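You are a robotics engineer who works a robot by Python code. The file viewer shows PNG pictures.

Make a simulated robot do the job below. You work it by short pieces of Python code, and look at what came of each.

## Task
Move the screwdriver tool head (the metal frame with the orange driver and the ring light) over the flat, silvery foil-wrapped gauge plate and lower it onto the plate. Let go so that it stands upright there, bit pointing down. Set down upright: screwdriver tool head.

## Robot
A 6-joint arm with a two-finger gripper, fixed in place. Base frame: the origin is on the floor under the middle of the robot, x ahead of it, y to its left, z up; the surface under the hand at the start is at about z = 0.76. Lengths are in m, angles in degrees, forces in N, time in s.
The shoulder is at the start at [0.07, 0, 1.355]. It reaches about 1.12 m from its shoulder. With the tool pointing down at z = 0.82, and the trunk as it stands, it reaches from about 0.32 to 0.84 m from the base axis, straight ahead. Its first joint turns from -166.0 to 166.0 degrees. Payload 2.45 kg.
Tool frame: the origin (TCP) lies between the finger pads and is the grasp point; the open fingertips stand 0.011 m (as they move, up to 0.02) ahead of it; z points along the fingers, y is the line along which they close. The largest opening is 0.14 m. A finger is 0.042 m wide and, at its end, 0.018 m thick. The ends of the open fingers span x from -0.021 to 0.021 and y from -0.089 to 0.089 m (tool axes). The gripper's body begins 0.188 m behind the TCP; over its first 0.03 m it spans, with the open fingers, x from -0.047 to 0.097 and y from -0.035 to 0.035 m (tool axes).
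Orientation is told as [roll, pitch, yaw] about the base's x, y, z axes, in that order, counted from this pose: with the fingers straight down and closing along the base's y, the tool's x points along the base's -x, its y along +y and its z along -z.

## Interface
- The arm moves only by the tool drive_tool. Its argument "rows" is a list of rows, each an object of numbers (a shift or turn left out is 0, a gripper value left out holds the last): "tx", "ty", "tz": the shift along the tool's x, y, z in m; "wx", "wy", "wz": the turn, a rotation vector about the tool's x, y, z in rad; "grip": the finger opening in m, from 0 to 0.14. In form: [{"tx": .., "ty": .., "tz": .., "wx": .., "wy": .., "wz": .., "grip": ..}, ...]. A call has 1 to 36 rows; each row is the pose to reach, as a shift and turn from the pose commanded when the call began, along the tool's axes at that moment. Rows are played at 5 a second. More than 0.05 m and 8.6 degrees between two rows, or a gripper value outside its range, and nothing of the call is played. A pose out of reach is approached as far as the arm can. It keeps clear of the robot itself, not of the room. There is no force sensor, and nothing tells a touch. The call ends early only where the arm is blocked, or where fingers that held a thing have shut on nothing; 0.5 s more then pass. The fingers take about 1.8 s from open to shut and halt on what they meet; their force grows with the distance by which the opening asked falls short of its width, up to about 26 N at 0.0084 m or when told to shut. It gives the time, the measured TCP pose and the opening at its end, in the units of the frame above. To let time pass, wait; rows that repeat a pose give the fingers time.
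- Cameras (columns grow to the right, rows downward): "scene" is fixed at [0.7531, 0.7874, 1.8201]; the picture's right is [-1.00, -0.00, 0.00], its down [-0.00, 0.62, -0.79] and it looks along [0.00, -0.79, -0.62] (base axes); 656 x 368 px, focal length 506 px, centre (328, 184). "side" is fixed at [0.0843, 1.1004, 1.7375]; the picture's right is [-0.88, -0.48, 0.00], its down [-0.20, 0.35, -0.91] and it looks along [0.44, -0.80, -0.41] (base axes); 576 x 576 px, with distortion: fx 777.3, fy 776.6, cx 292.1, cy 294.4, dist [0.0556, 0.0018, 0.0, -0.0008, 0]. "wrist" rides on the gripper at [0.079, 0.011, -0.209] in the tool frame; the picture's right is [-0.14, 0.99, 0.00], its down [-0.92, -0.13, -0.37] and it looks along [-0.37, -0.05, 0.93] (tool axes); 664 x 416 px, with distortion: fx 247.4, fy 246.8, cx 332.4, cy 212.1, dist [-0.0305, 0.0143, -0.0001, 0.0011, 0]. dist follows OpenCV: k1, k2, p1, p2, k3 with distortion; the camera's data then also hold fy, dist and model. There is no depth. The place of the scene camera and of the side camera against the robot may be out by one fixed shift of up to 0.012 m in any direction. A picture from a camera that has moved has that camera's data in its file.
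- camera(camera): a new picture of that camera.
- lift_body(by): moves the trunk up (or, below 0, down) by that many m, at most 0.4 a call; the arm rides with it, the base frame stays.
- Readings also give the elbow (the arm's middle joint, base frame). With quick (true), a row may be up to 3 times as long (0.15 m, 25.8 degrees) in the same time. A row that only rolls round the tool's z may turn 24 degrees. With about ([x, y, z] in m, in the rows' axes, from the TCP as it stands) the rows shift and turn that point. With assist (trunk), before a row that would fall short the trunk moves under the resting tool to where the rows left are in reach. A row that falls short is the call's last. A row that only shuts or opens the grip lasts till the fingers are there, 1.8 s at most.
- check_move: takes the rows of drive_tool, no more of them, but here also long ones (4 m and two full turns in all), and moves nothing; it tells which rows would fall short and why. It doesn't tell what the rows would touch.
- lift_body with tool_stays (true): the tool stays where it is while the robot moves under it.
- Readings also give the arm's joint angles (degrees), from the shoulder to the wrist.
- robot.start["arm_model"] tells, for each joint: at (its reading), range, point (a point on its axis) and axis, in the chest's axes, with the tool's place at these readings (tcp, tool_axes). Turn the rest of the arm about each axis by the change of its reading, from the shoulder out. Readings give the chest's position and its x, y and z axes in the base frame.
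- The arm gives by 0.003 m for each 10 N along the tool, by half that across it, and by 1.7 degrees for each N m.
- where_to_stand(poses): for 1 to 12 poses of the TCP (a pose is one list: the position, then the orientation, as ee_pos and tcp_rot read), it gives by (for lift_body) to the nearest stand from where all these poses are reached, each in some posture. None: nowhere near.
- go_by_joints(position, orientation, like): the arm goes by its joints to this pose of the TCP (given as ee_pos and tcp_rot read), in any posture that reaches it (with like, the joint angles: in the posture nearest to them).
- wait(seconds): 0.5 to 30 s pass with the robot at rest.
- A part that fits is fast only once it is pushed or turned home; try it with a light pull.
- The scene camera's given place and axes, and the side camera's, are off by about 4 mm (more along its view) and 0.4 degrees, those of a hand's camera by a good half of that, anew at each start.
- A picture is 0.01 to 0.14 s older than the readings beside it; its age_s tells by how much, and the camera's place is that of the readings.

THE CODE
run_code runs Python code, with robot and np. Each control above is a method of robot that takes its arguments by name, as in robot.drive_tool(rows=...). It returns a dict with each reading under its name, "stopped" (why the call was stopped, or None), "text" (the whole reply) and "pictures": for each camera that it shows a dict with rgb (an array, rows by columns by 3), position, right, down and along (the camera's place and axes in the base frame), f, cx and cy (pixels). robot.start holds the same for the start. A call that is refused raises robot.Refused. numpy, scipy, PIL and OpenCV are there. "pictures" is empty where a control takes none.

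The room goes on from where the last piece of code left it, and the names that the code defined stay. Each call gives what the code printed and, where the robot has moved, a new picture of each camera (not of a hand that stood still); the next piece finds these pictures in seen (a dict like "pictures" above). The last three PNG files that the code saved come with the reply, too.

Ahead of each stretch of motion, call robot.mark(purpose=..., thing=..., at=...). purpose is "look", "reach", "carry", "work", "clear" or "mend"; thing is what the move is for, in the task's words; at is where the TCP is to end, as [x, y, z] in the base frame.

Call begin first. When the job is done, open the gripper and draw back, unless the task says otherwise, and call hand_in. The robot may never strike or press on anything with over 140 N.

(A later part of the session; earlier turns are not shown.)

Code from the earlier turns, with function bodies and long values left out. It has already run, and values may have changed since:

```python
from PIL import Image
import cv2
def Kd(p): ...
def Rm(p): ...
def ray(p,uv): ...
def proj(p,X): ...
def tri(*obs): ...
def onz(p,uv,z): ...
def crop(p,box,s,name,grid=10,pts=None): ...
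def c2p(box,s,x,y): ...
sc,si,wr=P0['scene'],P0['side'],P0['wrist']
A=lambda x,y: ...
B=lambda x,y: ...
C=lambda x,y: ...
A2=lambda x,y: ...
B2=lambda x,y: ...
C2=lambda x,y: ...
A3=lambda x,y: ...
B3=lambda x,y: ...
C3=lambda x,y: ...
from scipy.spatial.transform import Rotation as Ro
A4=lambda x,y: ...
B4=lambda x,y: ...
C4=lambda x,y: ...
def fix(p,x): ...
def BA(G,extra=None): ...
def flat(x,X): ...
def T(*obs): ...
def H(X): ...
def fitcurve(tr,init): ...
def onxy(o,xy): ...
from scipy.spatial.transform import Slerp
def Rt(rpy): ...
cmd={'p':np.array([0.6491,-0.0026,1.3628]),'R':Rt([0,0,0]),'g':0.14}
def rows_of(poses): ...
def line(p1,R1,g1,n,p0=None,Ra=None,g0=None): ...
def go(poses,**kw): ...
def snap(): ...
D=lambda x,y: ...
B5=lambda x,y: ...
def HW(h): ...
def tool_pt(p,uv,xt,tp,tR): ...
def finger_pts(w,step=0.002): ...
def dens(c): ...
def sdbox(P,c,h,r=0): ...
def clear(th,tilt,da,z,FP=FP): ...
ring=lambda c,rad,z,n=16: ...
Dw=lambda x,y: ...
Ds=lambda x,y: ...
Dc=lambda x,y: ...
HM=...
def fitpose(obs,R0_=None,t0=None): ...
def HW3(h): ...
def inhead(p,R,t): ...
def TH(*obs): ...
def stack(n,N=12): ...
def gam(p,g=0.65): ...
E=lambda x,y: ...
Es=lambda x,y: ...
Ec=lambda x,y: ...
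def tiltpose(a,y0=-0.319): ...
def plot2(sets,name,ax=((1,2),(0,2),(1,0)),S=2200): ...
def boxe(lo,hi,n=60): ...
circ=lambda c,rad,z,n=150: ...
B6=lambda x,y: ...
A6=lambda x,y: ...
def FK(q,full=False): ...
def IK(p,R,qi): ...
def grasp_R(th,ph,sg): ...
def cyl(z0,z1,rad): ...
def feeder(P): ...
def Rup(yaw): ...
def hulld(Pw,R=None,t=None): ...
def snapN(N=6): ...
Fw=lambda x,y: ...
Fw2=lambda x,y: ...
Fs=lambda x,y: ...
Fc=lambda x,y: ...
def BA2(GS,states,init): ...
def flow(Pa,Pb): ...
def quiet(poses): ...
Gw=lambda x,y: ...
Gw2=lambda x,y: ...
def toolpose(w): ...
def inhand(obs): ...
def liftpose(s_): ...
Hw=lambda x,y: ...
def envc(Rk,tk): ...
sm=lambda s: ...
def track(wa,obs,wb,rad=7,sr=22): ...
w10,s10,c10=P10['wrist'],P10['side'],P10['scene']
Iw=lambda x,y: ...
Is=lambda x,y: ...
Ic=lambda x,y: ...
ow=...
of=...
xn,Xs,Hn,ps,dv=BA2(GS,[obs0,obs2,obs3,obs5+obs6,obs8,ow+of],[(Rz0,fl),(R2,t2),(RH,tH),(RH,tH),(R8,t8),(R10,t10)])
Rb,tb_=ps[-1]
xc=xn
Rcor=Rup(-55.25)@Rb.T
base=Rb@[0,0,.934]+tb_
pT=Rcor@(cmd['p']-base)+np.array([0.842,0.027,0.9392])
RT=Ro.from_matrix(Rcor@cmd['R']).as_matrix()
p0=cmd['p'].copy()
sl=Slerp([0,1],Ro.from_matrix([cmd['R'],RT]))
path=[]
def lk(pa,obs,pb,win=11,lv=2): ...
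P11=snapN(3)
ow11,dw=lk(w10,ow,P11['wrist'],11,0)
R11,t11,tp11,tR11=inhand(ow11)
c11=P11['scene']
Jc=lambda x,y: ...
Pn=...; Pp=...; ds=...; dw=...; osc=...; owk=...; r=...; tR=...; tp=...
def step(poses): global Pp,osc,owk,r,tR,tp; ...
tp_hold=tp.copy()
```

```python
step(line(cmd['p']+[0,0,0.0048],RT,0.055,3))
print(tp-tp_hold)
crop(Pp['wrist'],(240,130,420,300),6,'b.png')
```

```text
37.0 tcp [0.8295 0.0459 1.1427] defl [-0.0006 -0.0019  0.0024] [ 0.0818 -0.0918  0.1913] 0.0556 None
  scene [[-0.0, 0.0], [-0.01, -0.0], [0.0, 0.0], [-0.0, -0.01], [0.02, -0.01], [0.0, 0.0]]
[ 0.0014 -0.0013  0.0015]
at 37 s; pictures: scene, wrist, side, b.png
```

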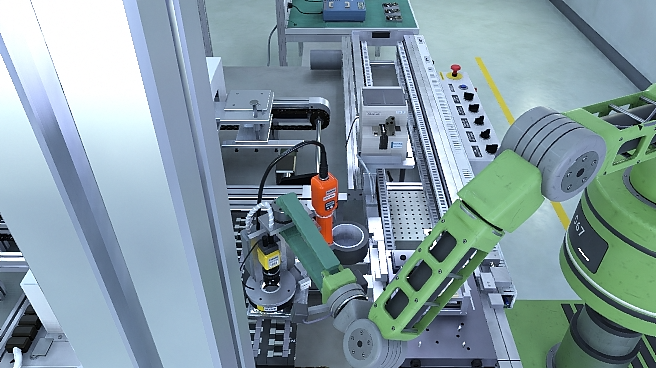

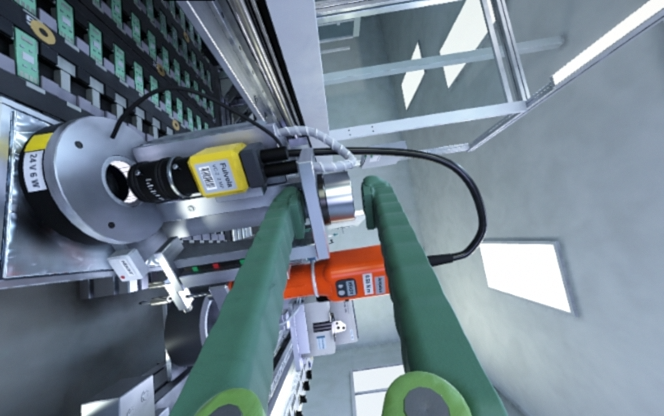

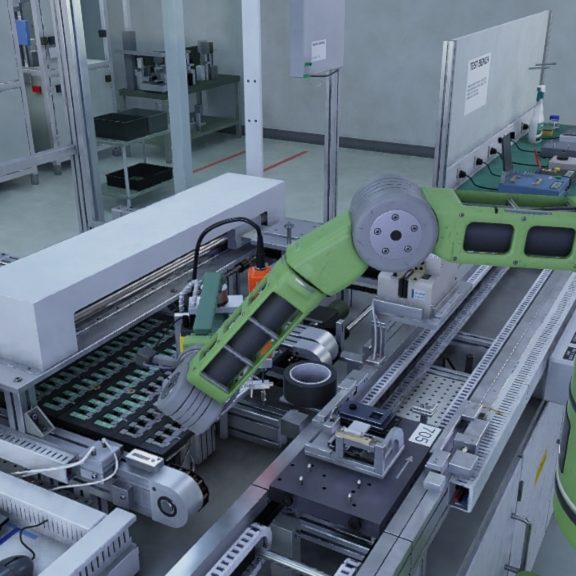

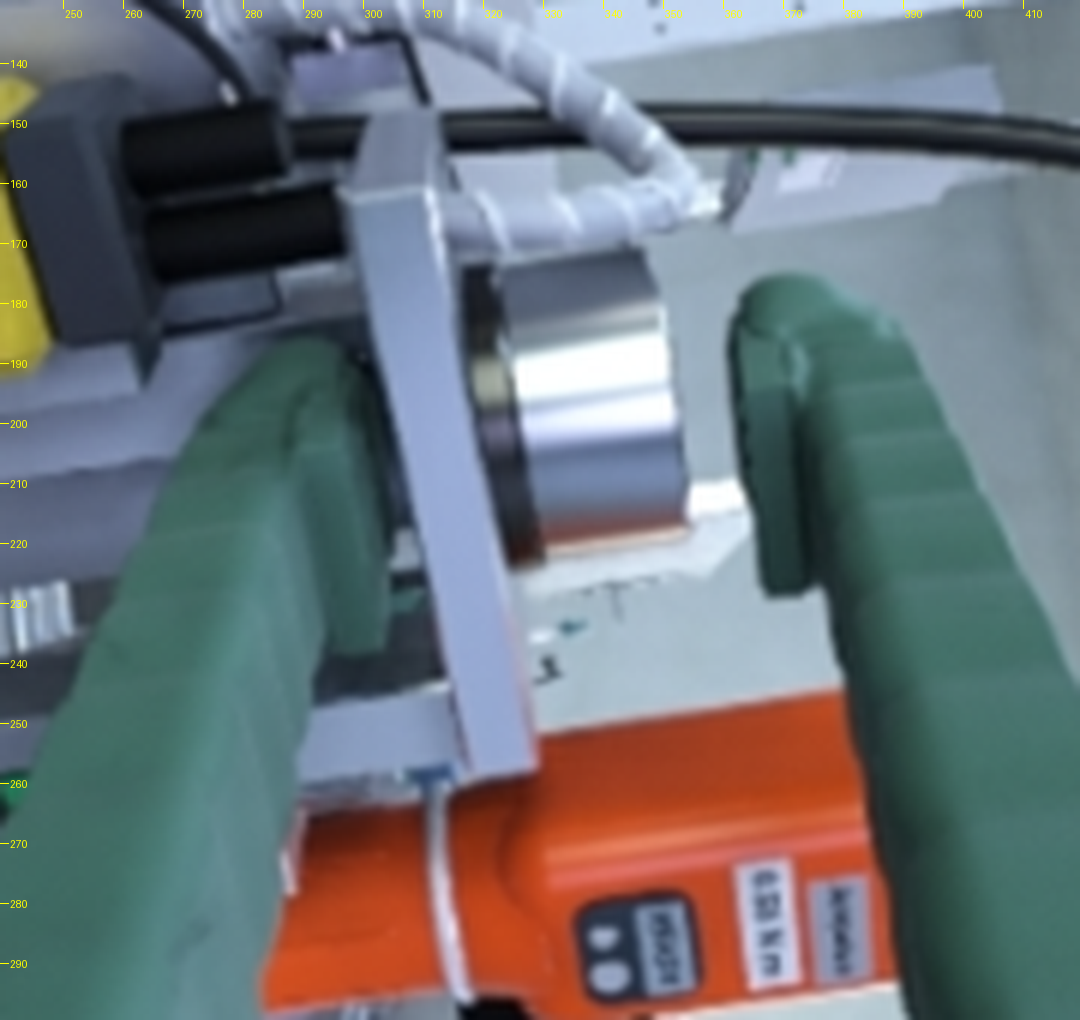

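```python
print('pillar',onz(fix(wr,xc),(548,158),0.76),onz(fix(wr,xc),(548,158),0.93))
p0=cmd['p'].copy();path=[];N=15
for i in range(1,N+1):
    d=0.14*sm(i/N);e=sm((i-7)/8)
    p=p0-d*RT[:,2]+np.array([-0.04,0,0.09])*e-np.array([0,0,0.001])*min(1,i/2)
    path.append((p,RT,0.055+(0.14-0.055)*max(0,(i-8)/7)))
Rf=Rup(-55.3);tf=np.array([0.8416,0.028,0.009])
print([round(hulld(finger_pts(g,.006)@R.T+p,Rf,tf),3) for p,R,g in path])
ck=robot.check_move(rows=rows_of(path));print(ck['text'])
assert 'every row is in reach' in ck['text']
robot.mark(purpose="clear",thing="screwdriver tool head",at=path[-1][0].tolist())
step(path)
Pe=Pp
crop(Pe['side'],(130,200,330,440),4.8,'a.png')
crop(Pe['scene'],(225,130,365,330),5.5,'b.png')
crop(Pe['wrist'],(60,60,400,300),3.3,'c.png')
```

```text
pillar [0.7988 0.6907 0.76  ] [0.7511 0.5481 0.93  ]
[np.float64(-0.038), np.float64(-0.033), np.float64(-0.026), np.float64(-0.016), np.float64(-0.005), np.float64(0.008), np.float64(0.021), np.float64(0.036), np.float64(0.053), np.float64(0.071), np.float64(0.089), np.float64(0.105), np.float64(0.118), np.float64(0.127), np.float64(0.131)]
every row is in reach
40.4 tcp [0.7237 0.1691 1.2267] defl [-0.0002 -0.0019  0.0027] [0.2403 0.1775 0.2575] 0.1399 None
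  scene [[0.01, -0.02], [-0.12, -0.04], [-0.02, 0.0], [-0.01, -0.01], [-0.13, 0.07], [0.0, -0.01]]
at 40 s; pictures: scene, wrist, side, a.png, b.png, c.png
```

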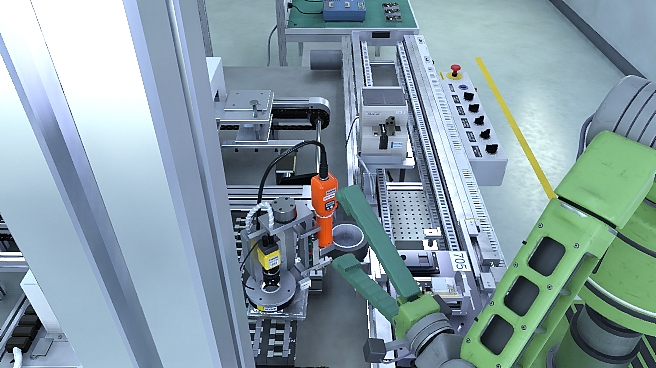

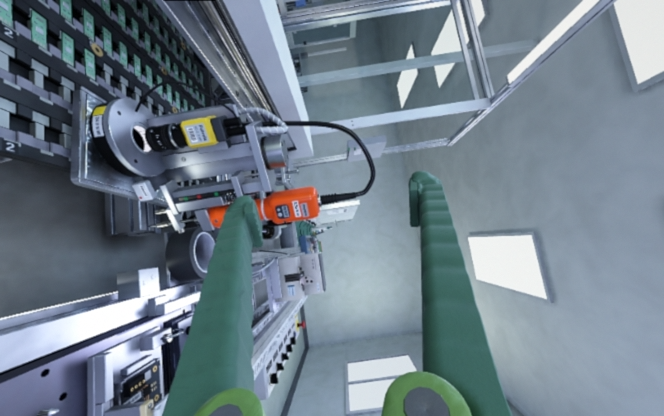

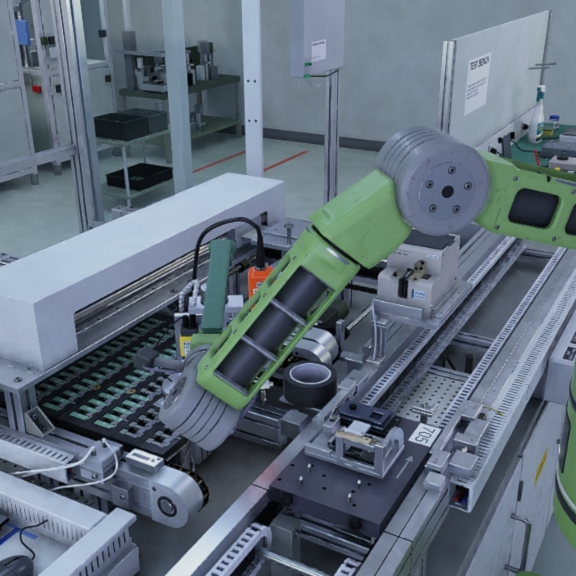

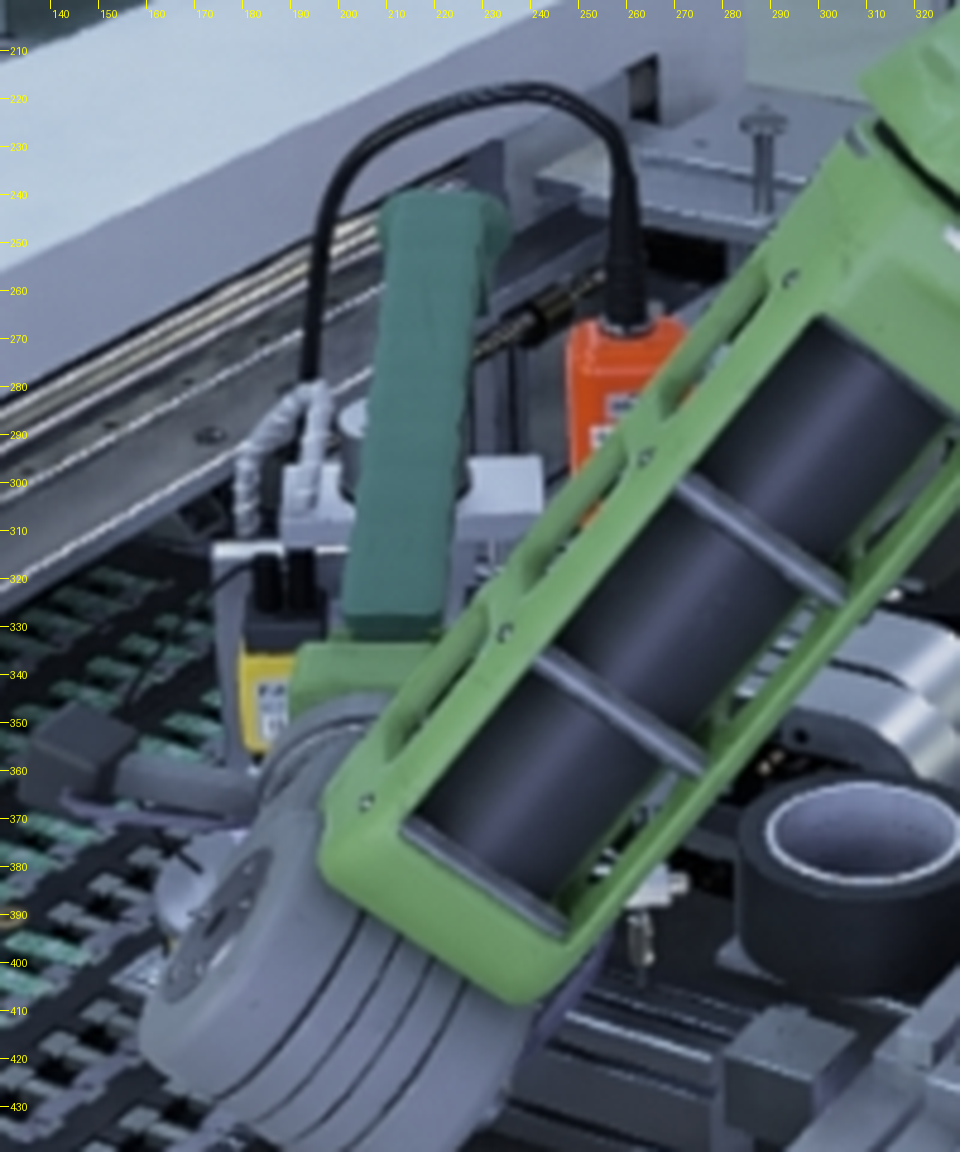

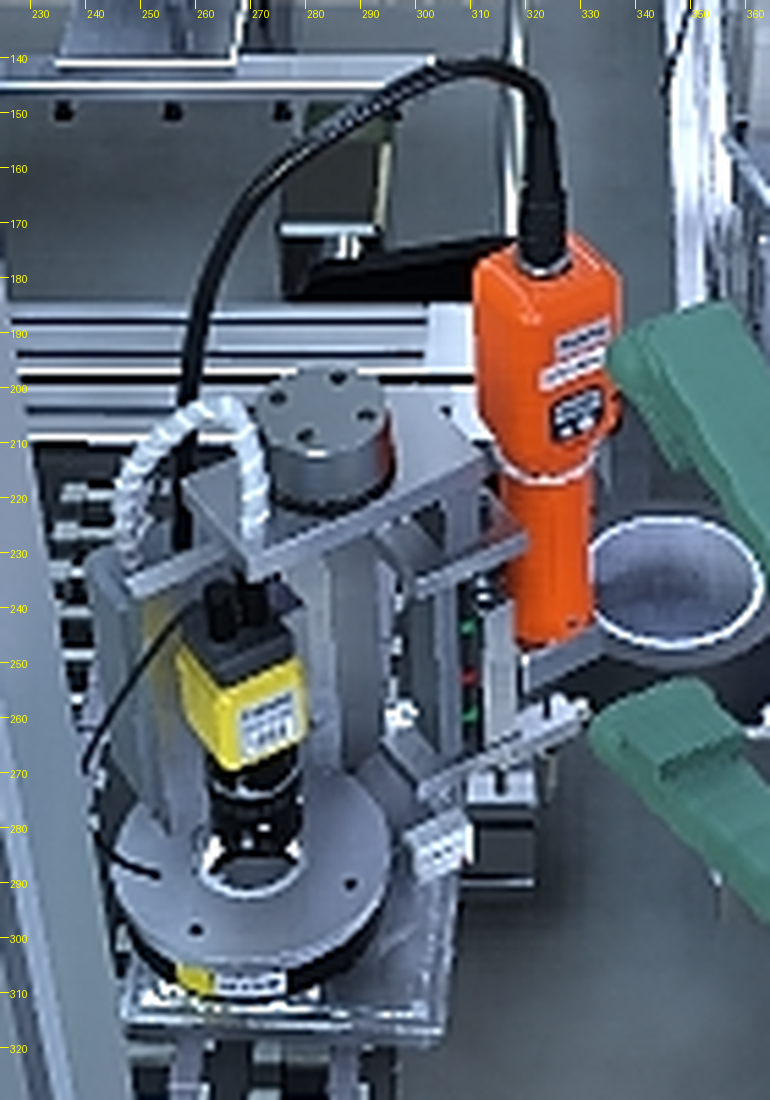

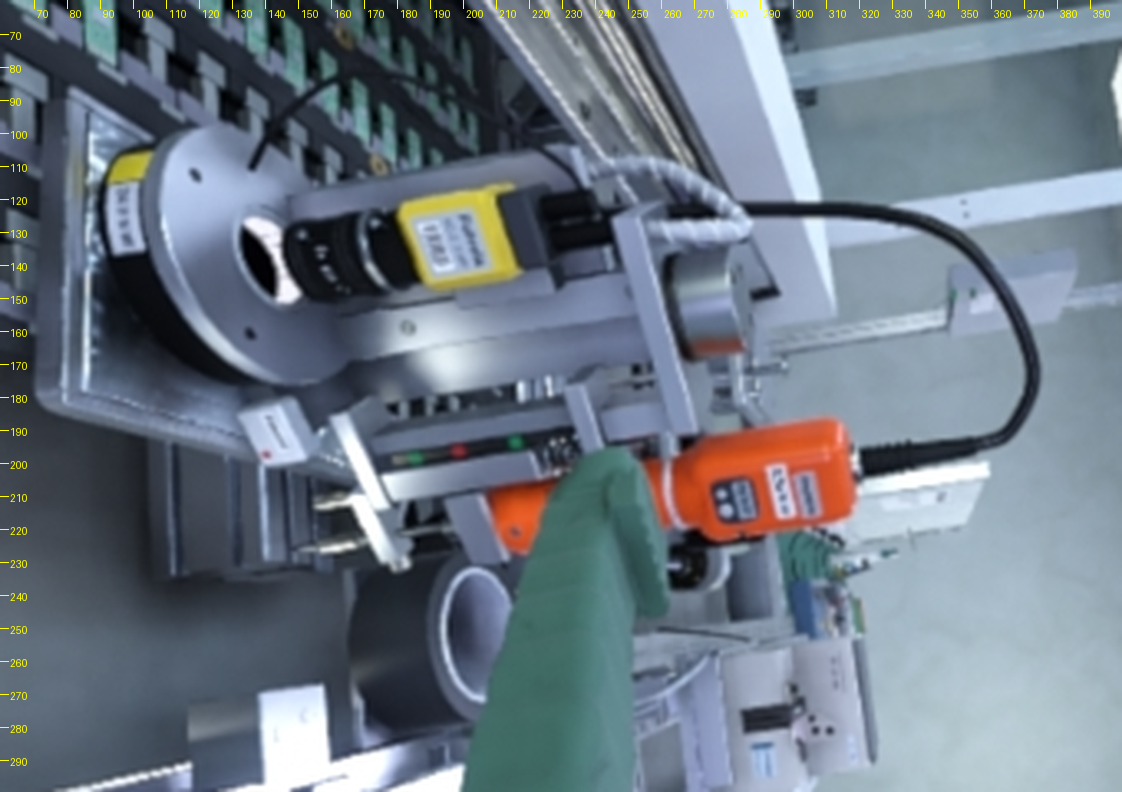

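```python
Kc=lambda x,y:(Pe['scene'],c2p((225,130),5.5,x,y));Kw=lambda x,y:(Pe['wrist'],c2p((60,60),3.3,x,y));Ks=lambda x,y:(Pe['side'],c2p((130,200),4.8,x,y))
oe=[('ring hole front',Kc(196,929)),('ring hole right',Kc(351,883)),('bolt left',Kc(279,398)),('bolt near',Kc(306,436)),('bolt right',Kc(367,415)),('bolt far',Kc(338,377)),('red',Kc(468,676)),('green',Kc(468,627)),('green2',Kc(470,714)),
('ring hole front',Kw(195,175)),('ring hole right',Kw(250,332)),('cs low',Kw(408,327)),('sred',Kw(266,454)),('red',Kw(458,451)),('green',Kw(516,442)),('green2',Kw(416,459)),('tp right',Kw(696,431)),('bit',Ks(641,986)),('dtop',Ks(627,323))]
Re,te=fitpose(oe,Rf,Rf@[0,0,1.04]+tf);print('tilt',np.degrees(np.arccos(Re[2,2])),'foot',Re@[0,0,.934]+te,'ring',Re@[-.014,.052,.934]+te)
robot.wait(seconds=2);Pf=snapN(3)
print('head shift px',np.abs(lk(Pe['scene'],oe[:9],Pf['scene'],9,0)[1]).max())
a=Image.fromarray(np.vstack([sc['rgb'][:,200:560],Pf['scene']['rgb'][:,200:560]]));
Image.fromarray(np.hstack([sc['rgb'][:,215:515],Pf['scene']['rgb'][:,215:515]])).resize((1800,1104),Image.LANCZOS).save('a.png')
Image.fromarray(np.vstack([sc['rgb'][295:340,235:325],Pf['scene']['rgb'][295:340,235:325]])).resize((900,900),Image.LANCZOS).save('b.png')
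```

```text
[('ring hole front', 'sc', [-0.4, -0.1]), ('ring hole right', 'sc', [-0.5, -0.2]), ('bolt left', 'sc', [-0.3, -0.0]), ('bolt near', 'sc', [0.2, 0.1]), ('bolt right', 'sc', [0.2, 0.1]), ('bolt far', 'sc', [0.3, 0.2]), ('red', 'sc', [-0.3, -0.2]), ('green', 'sc', [-0.4, -0.4]), ('green2', 'sc', [-0.4, -0.0]), ('ring hole front', 'wr', [-0.1, -0.1]), ('ring hole right', 'wr', [-0.1, 0.5]), ('cs low', 'wr', [0.0, 0.3]), ('sred', 'wr', [-0.1, 0.3]), ('red', 'wr', [0.3, 0.1]), ('green', 'wr', [-0.1, 0.2]), ('green2', 'wr', [-0.5, -0.3]), ('tp right', 'wr', [0.3, 1.1]), ('bit', 'si', [-0.1, 0.4]), ('dtop', 'si', [-1.0, -0.7])]
tilt 0.5751948918320015 foot [0.8435 0.0288 0.9438] ring [0.8777 0.0704 0.9438]
head shift px 0.0077209473
at 42 s; pictures: scene, wrist, side, a.png, b.png
```

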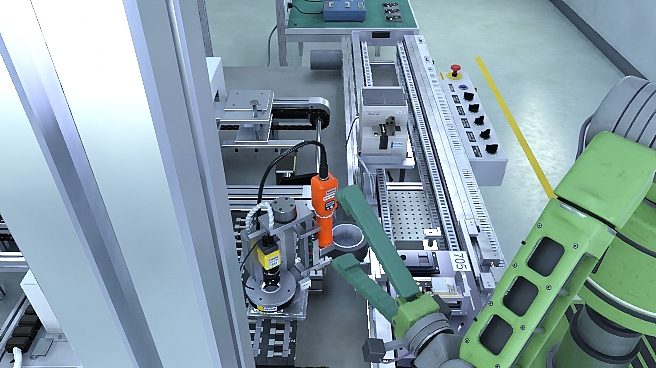

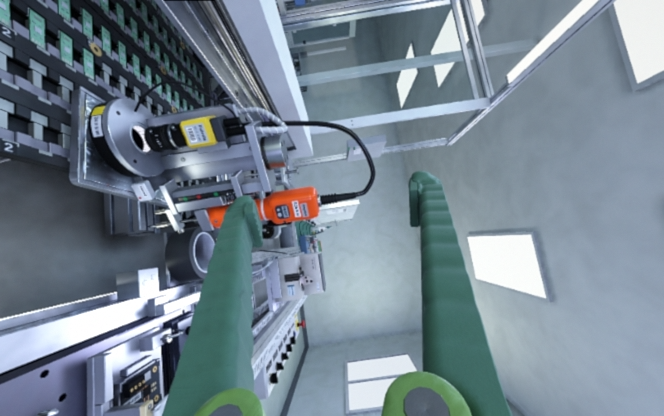

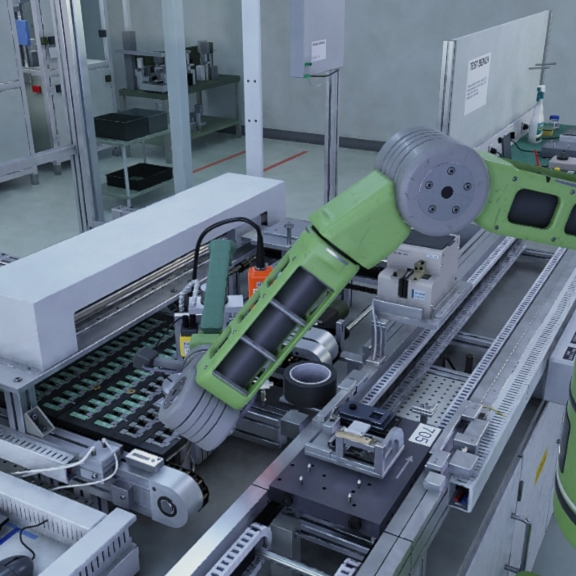

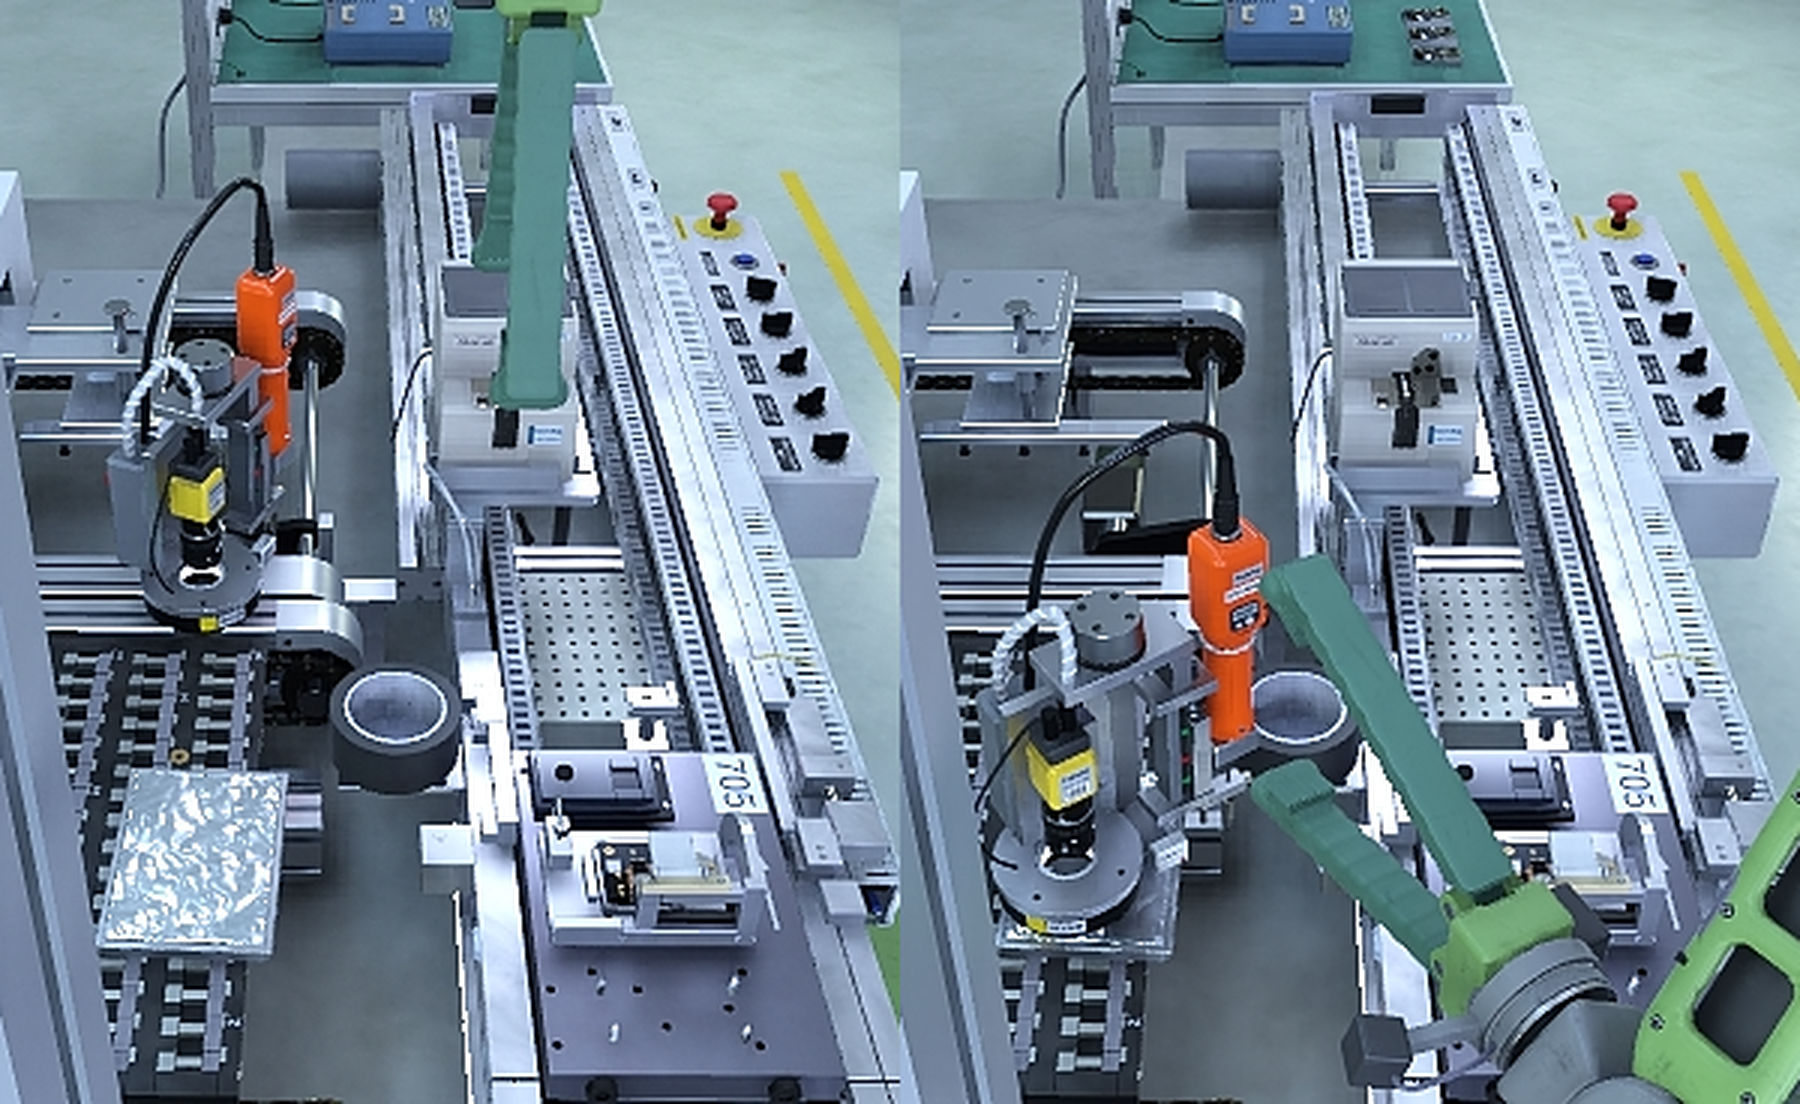

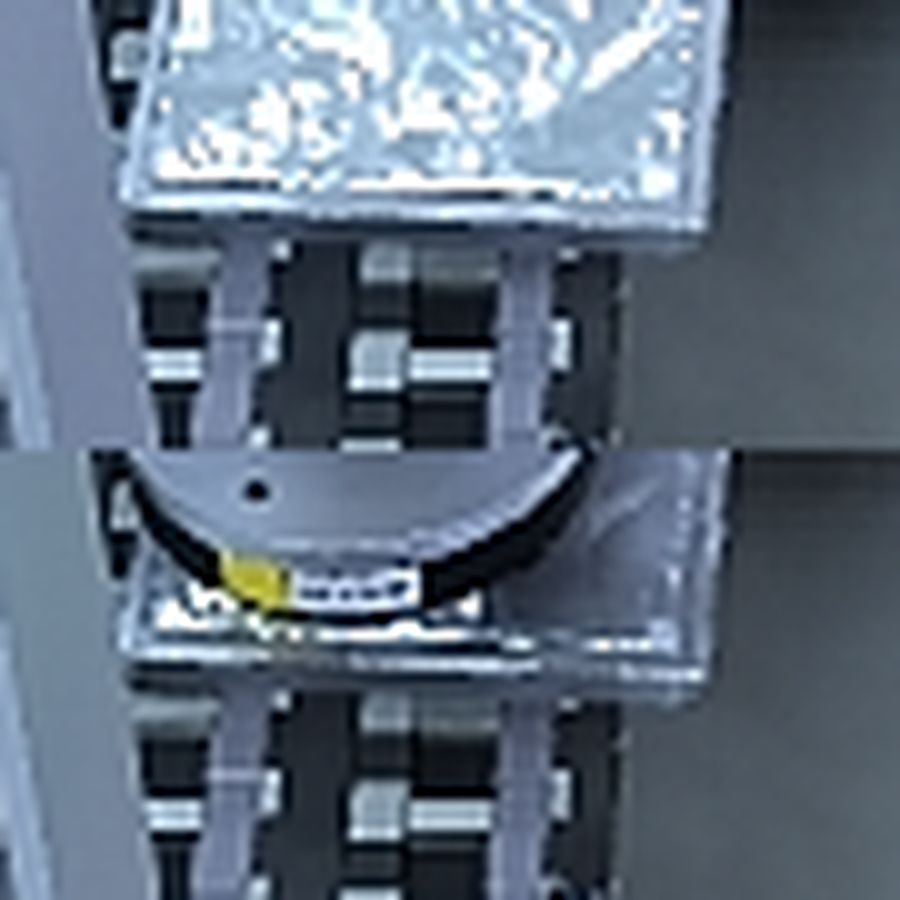

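Request:
hand_in()

```text
Handed in.
```

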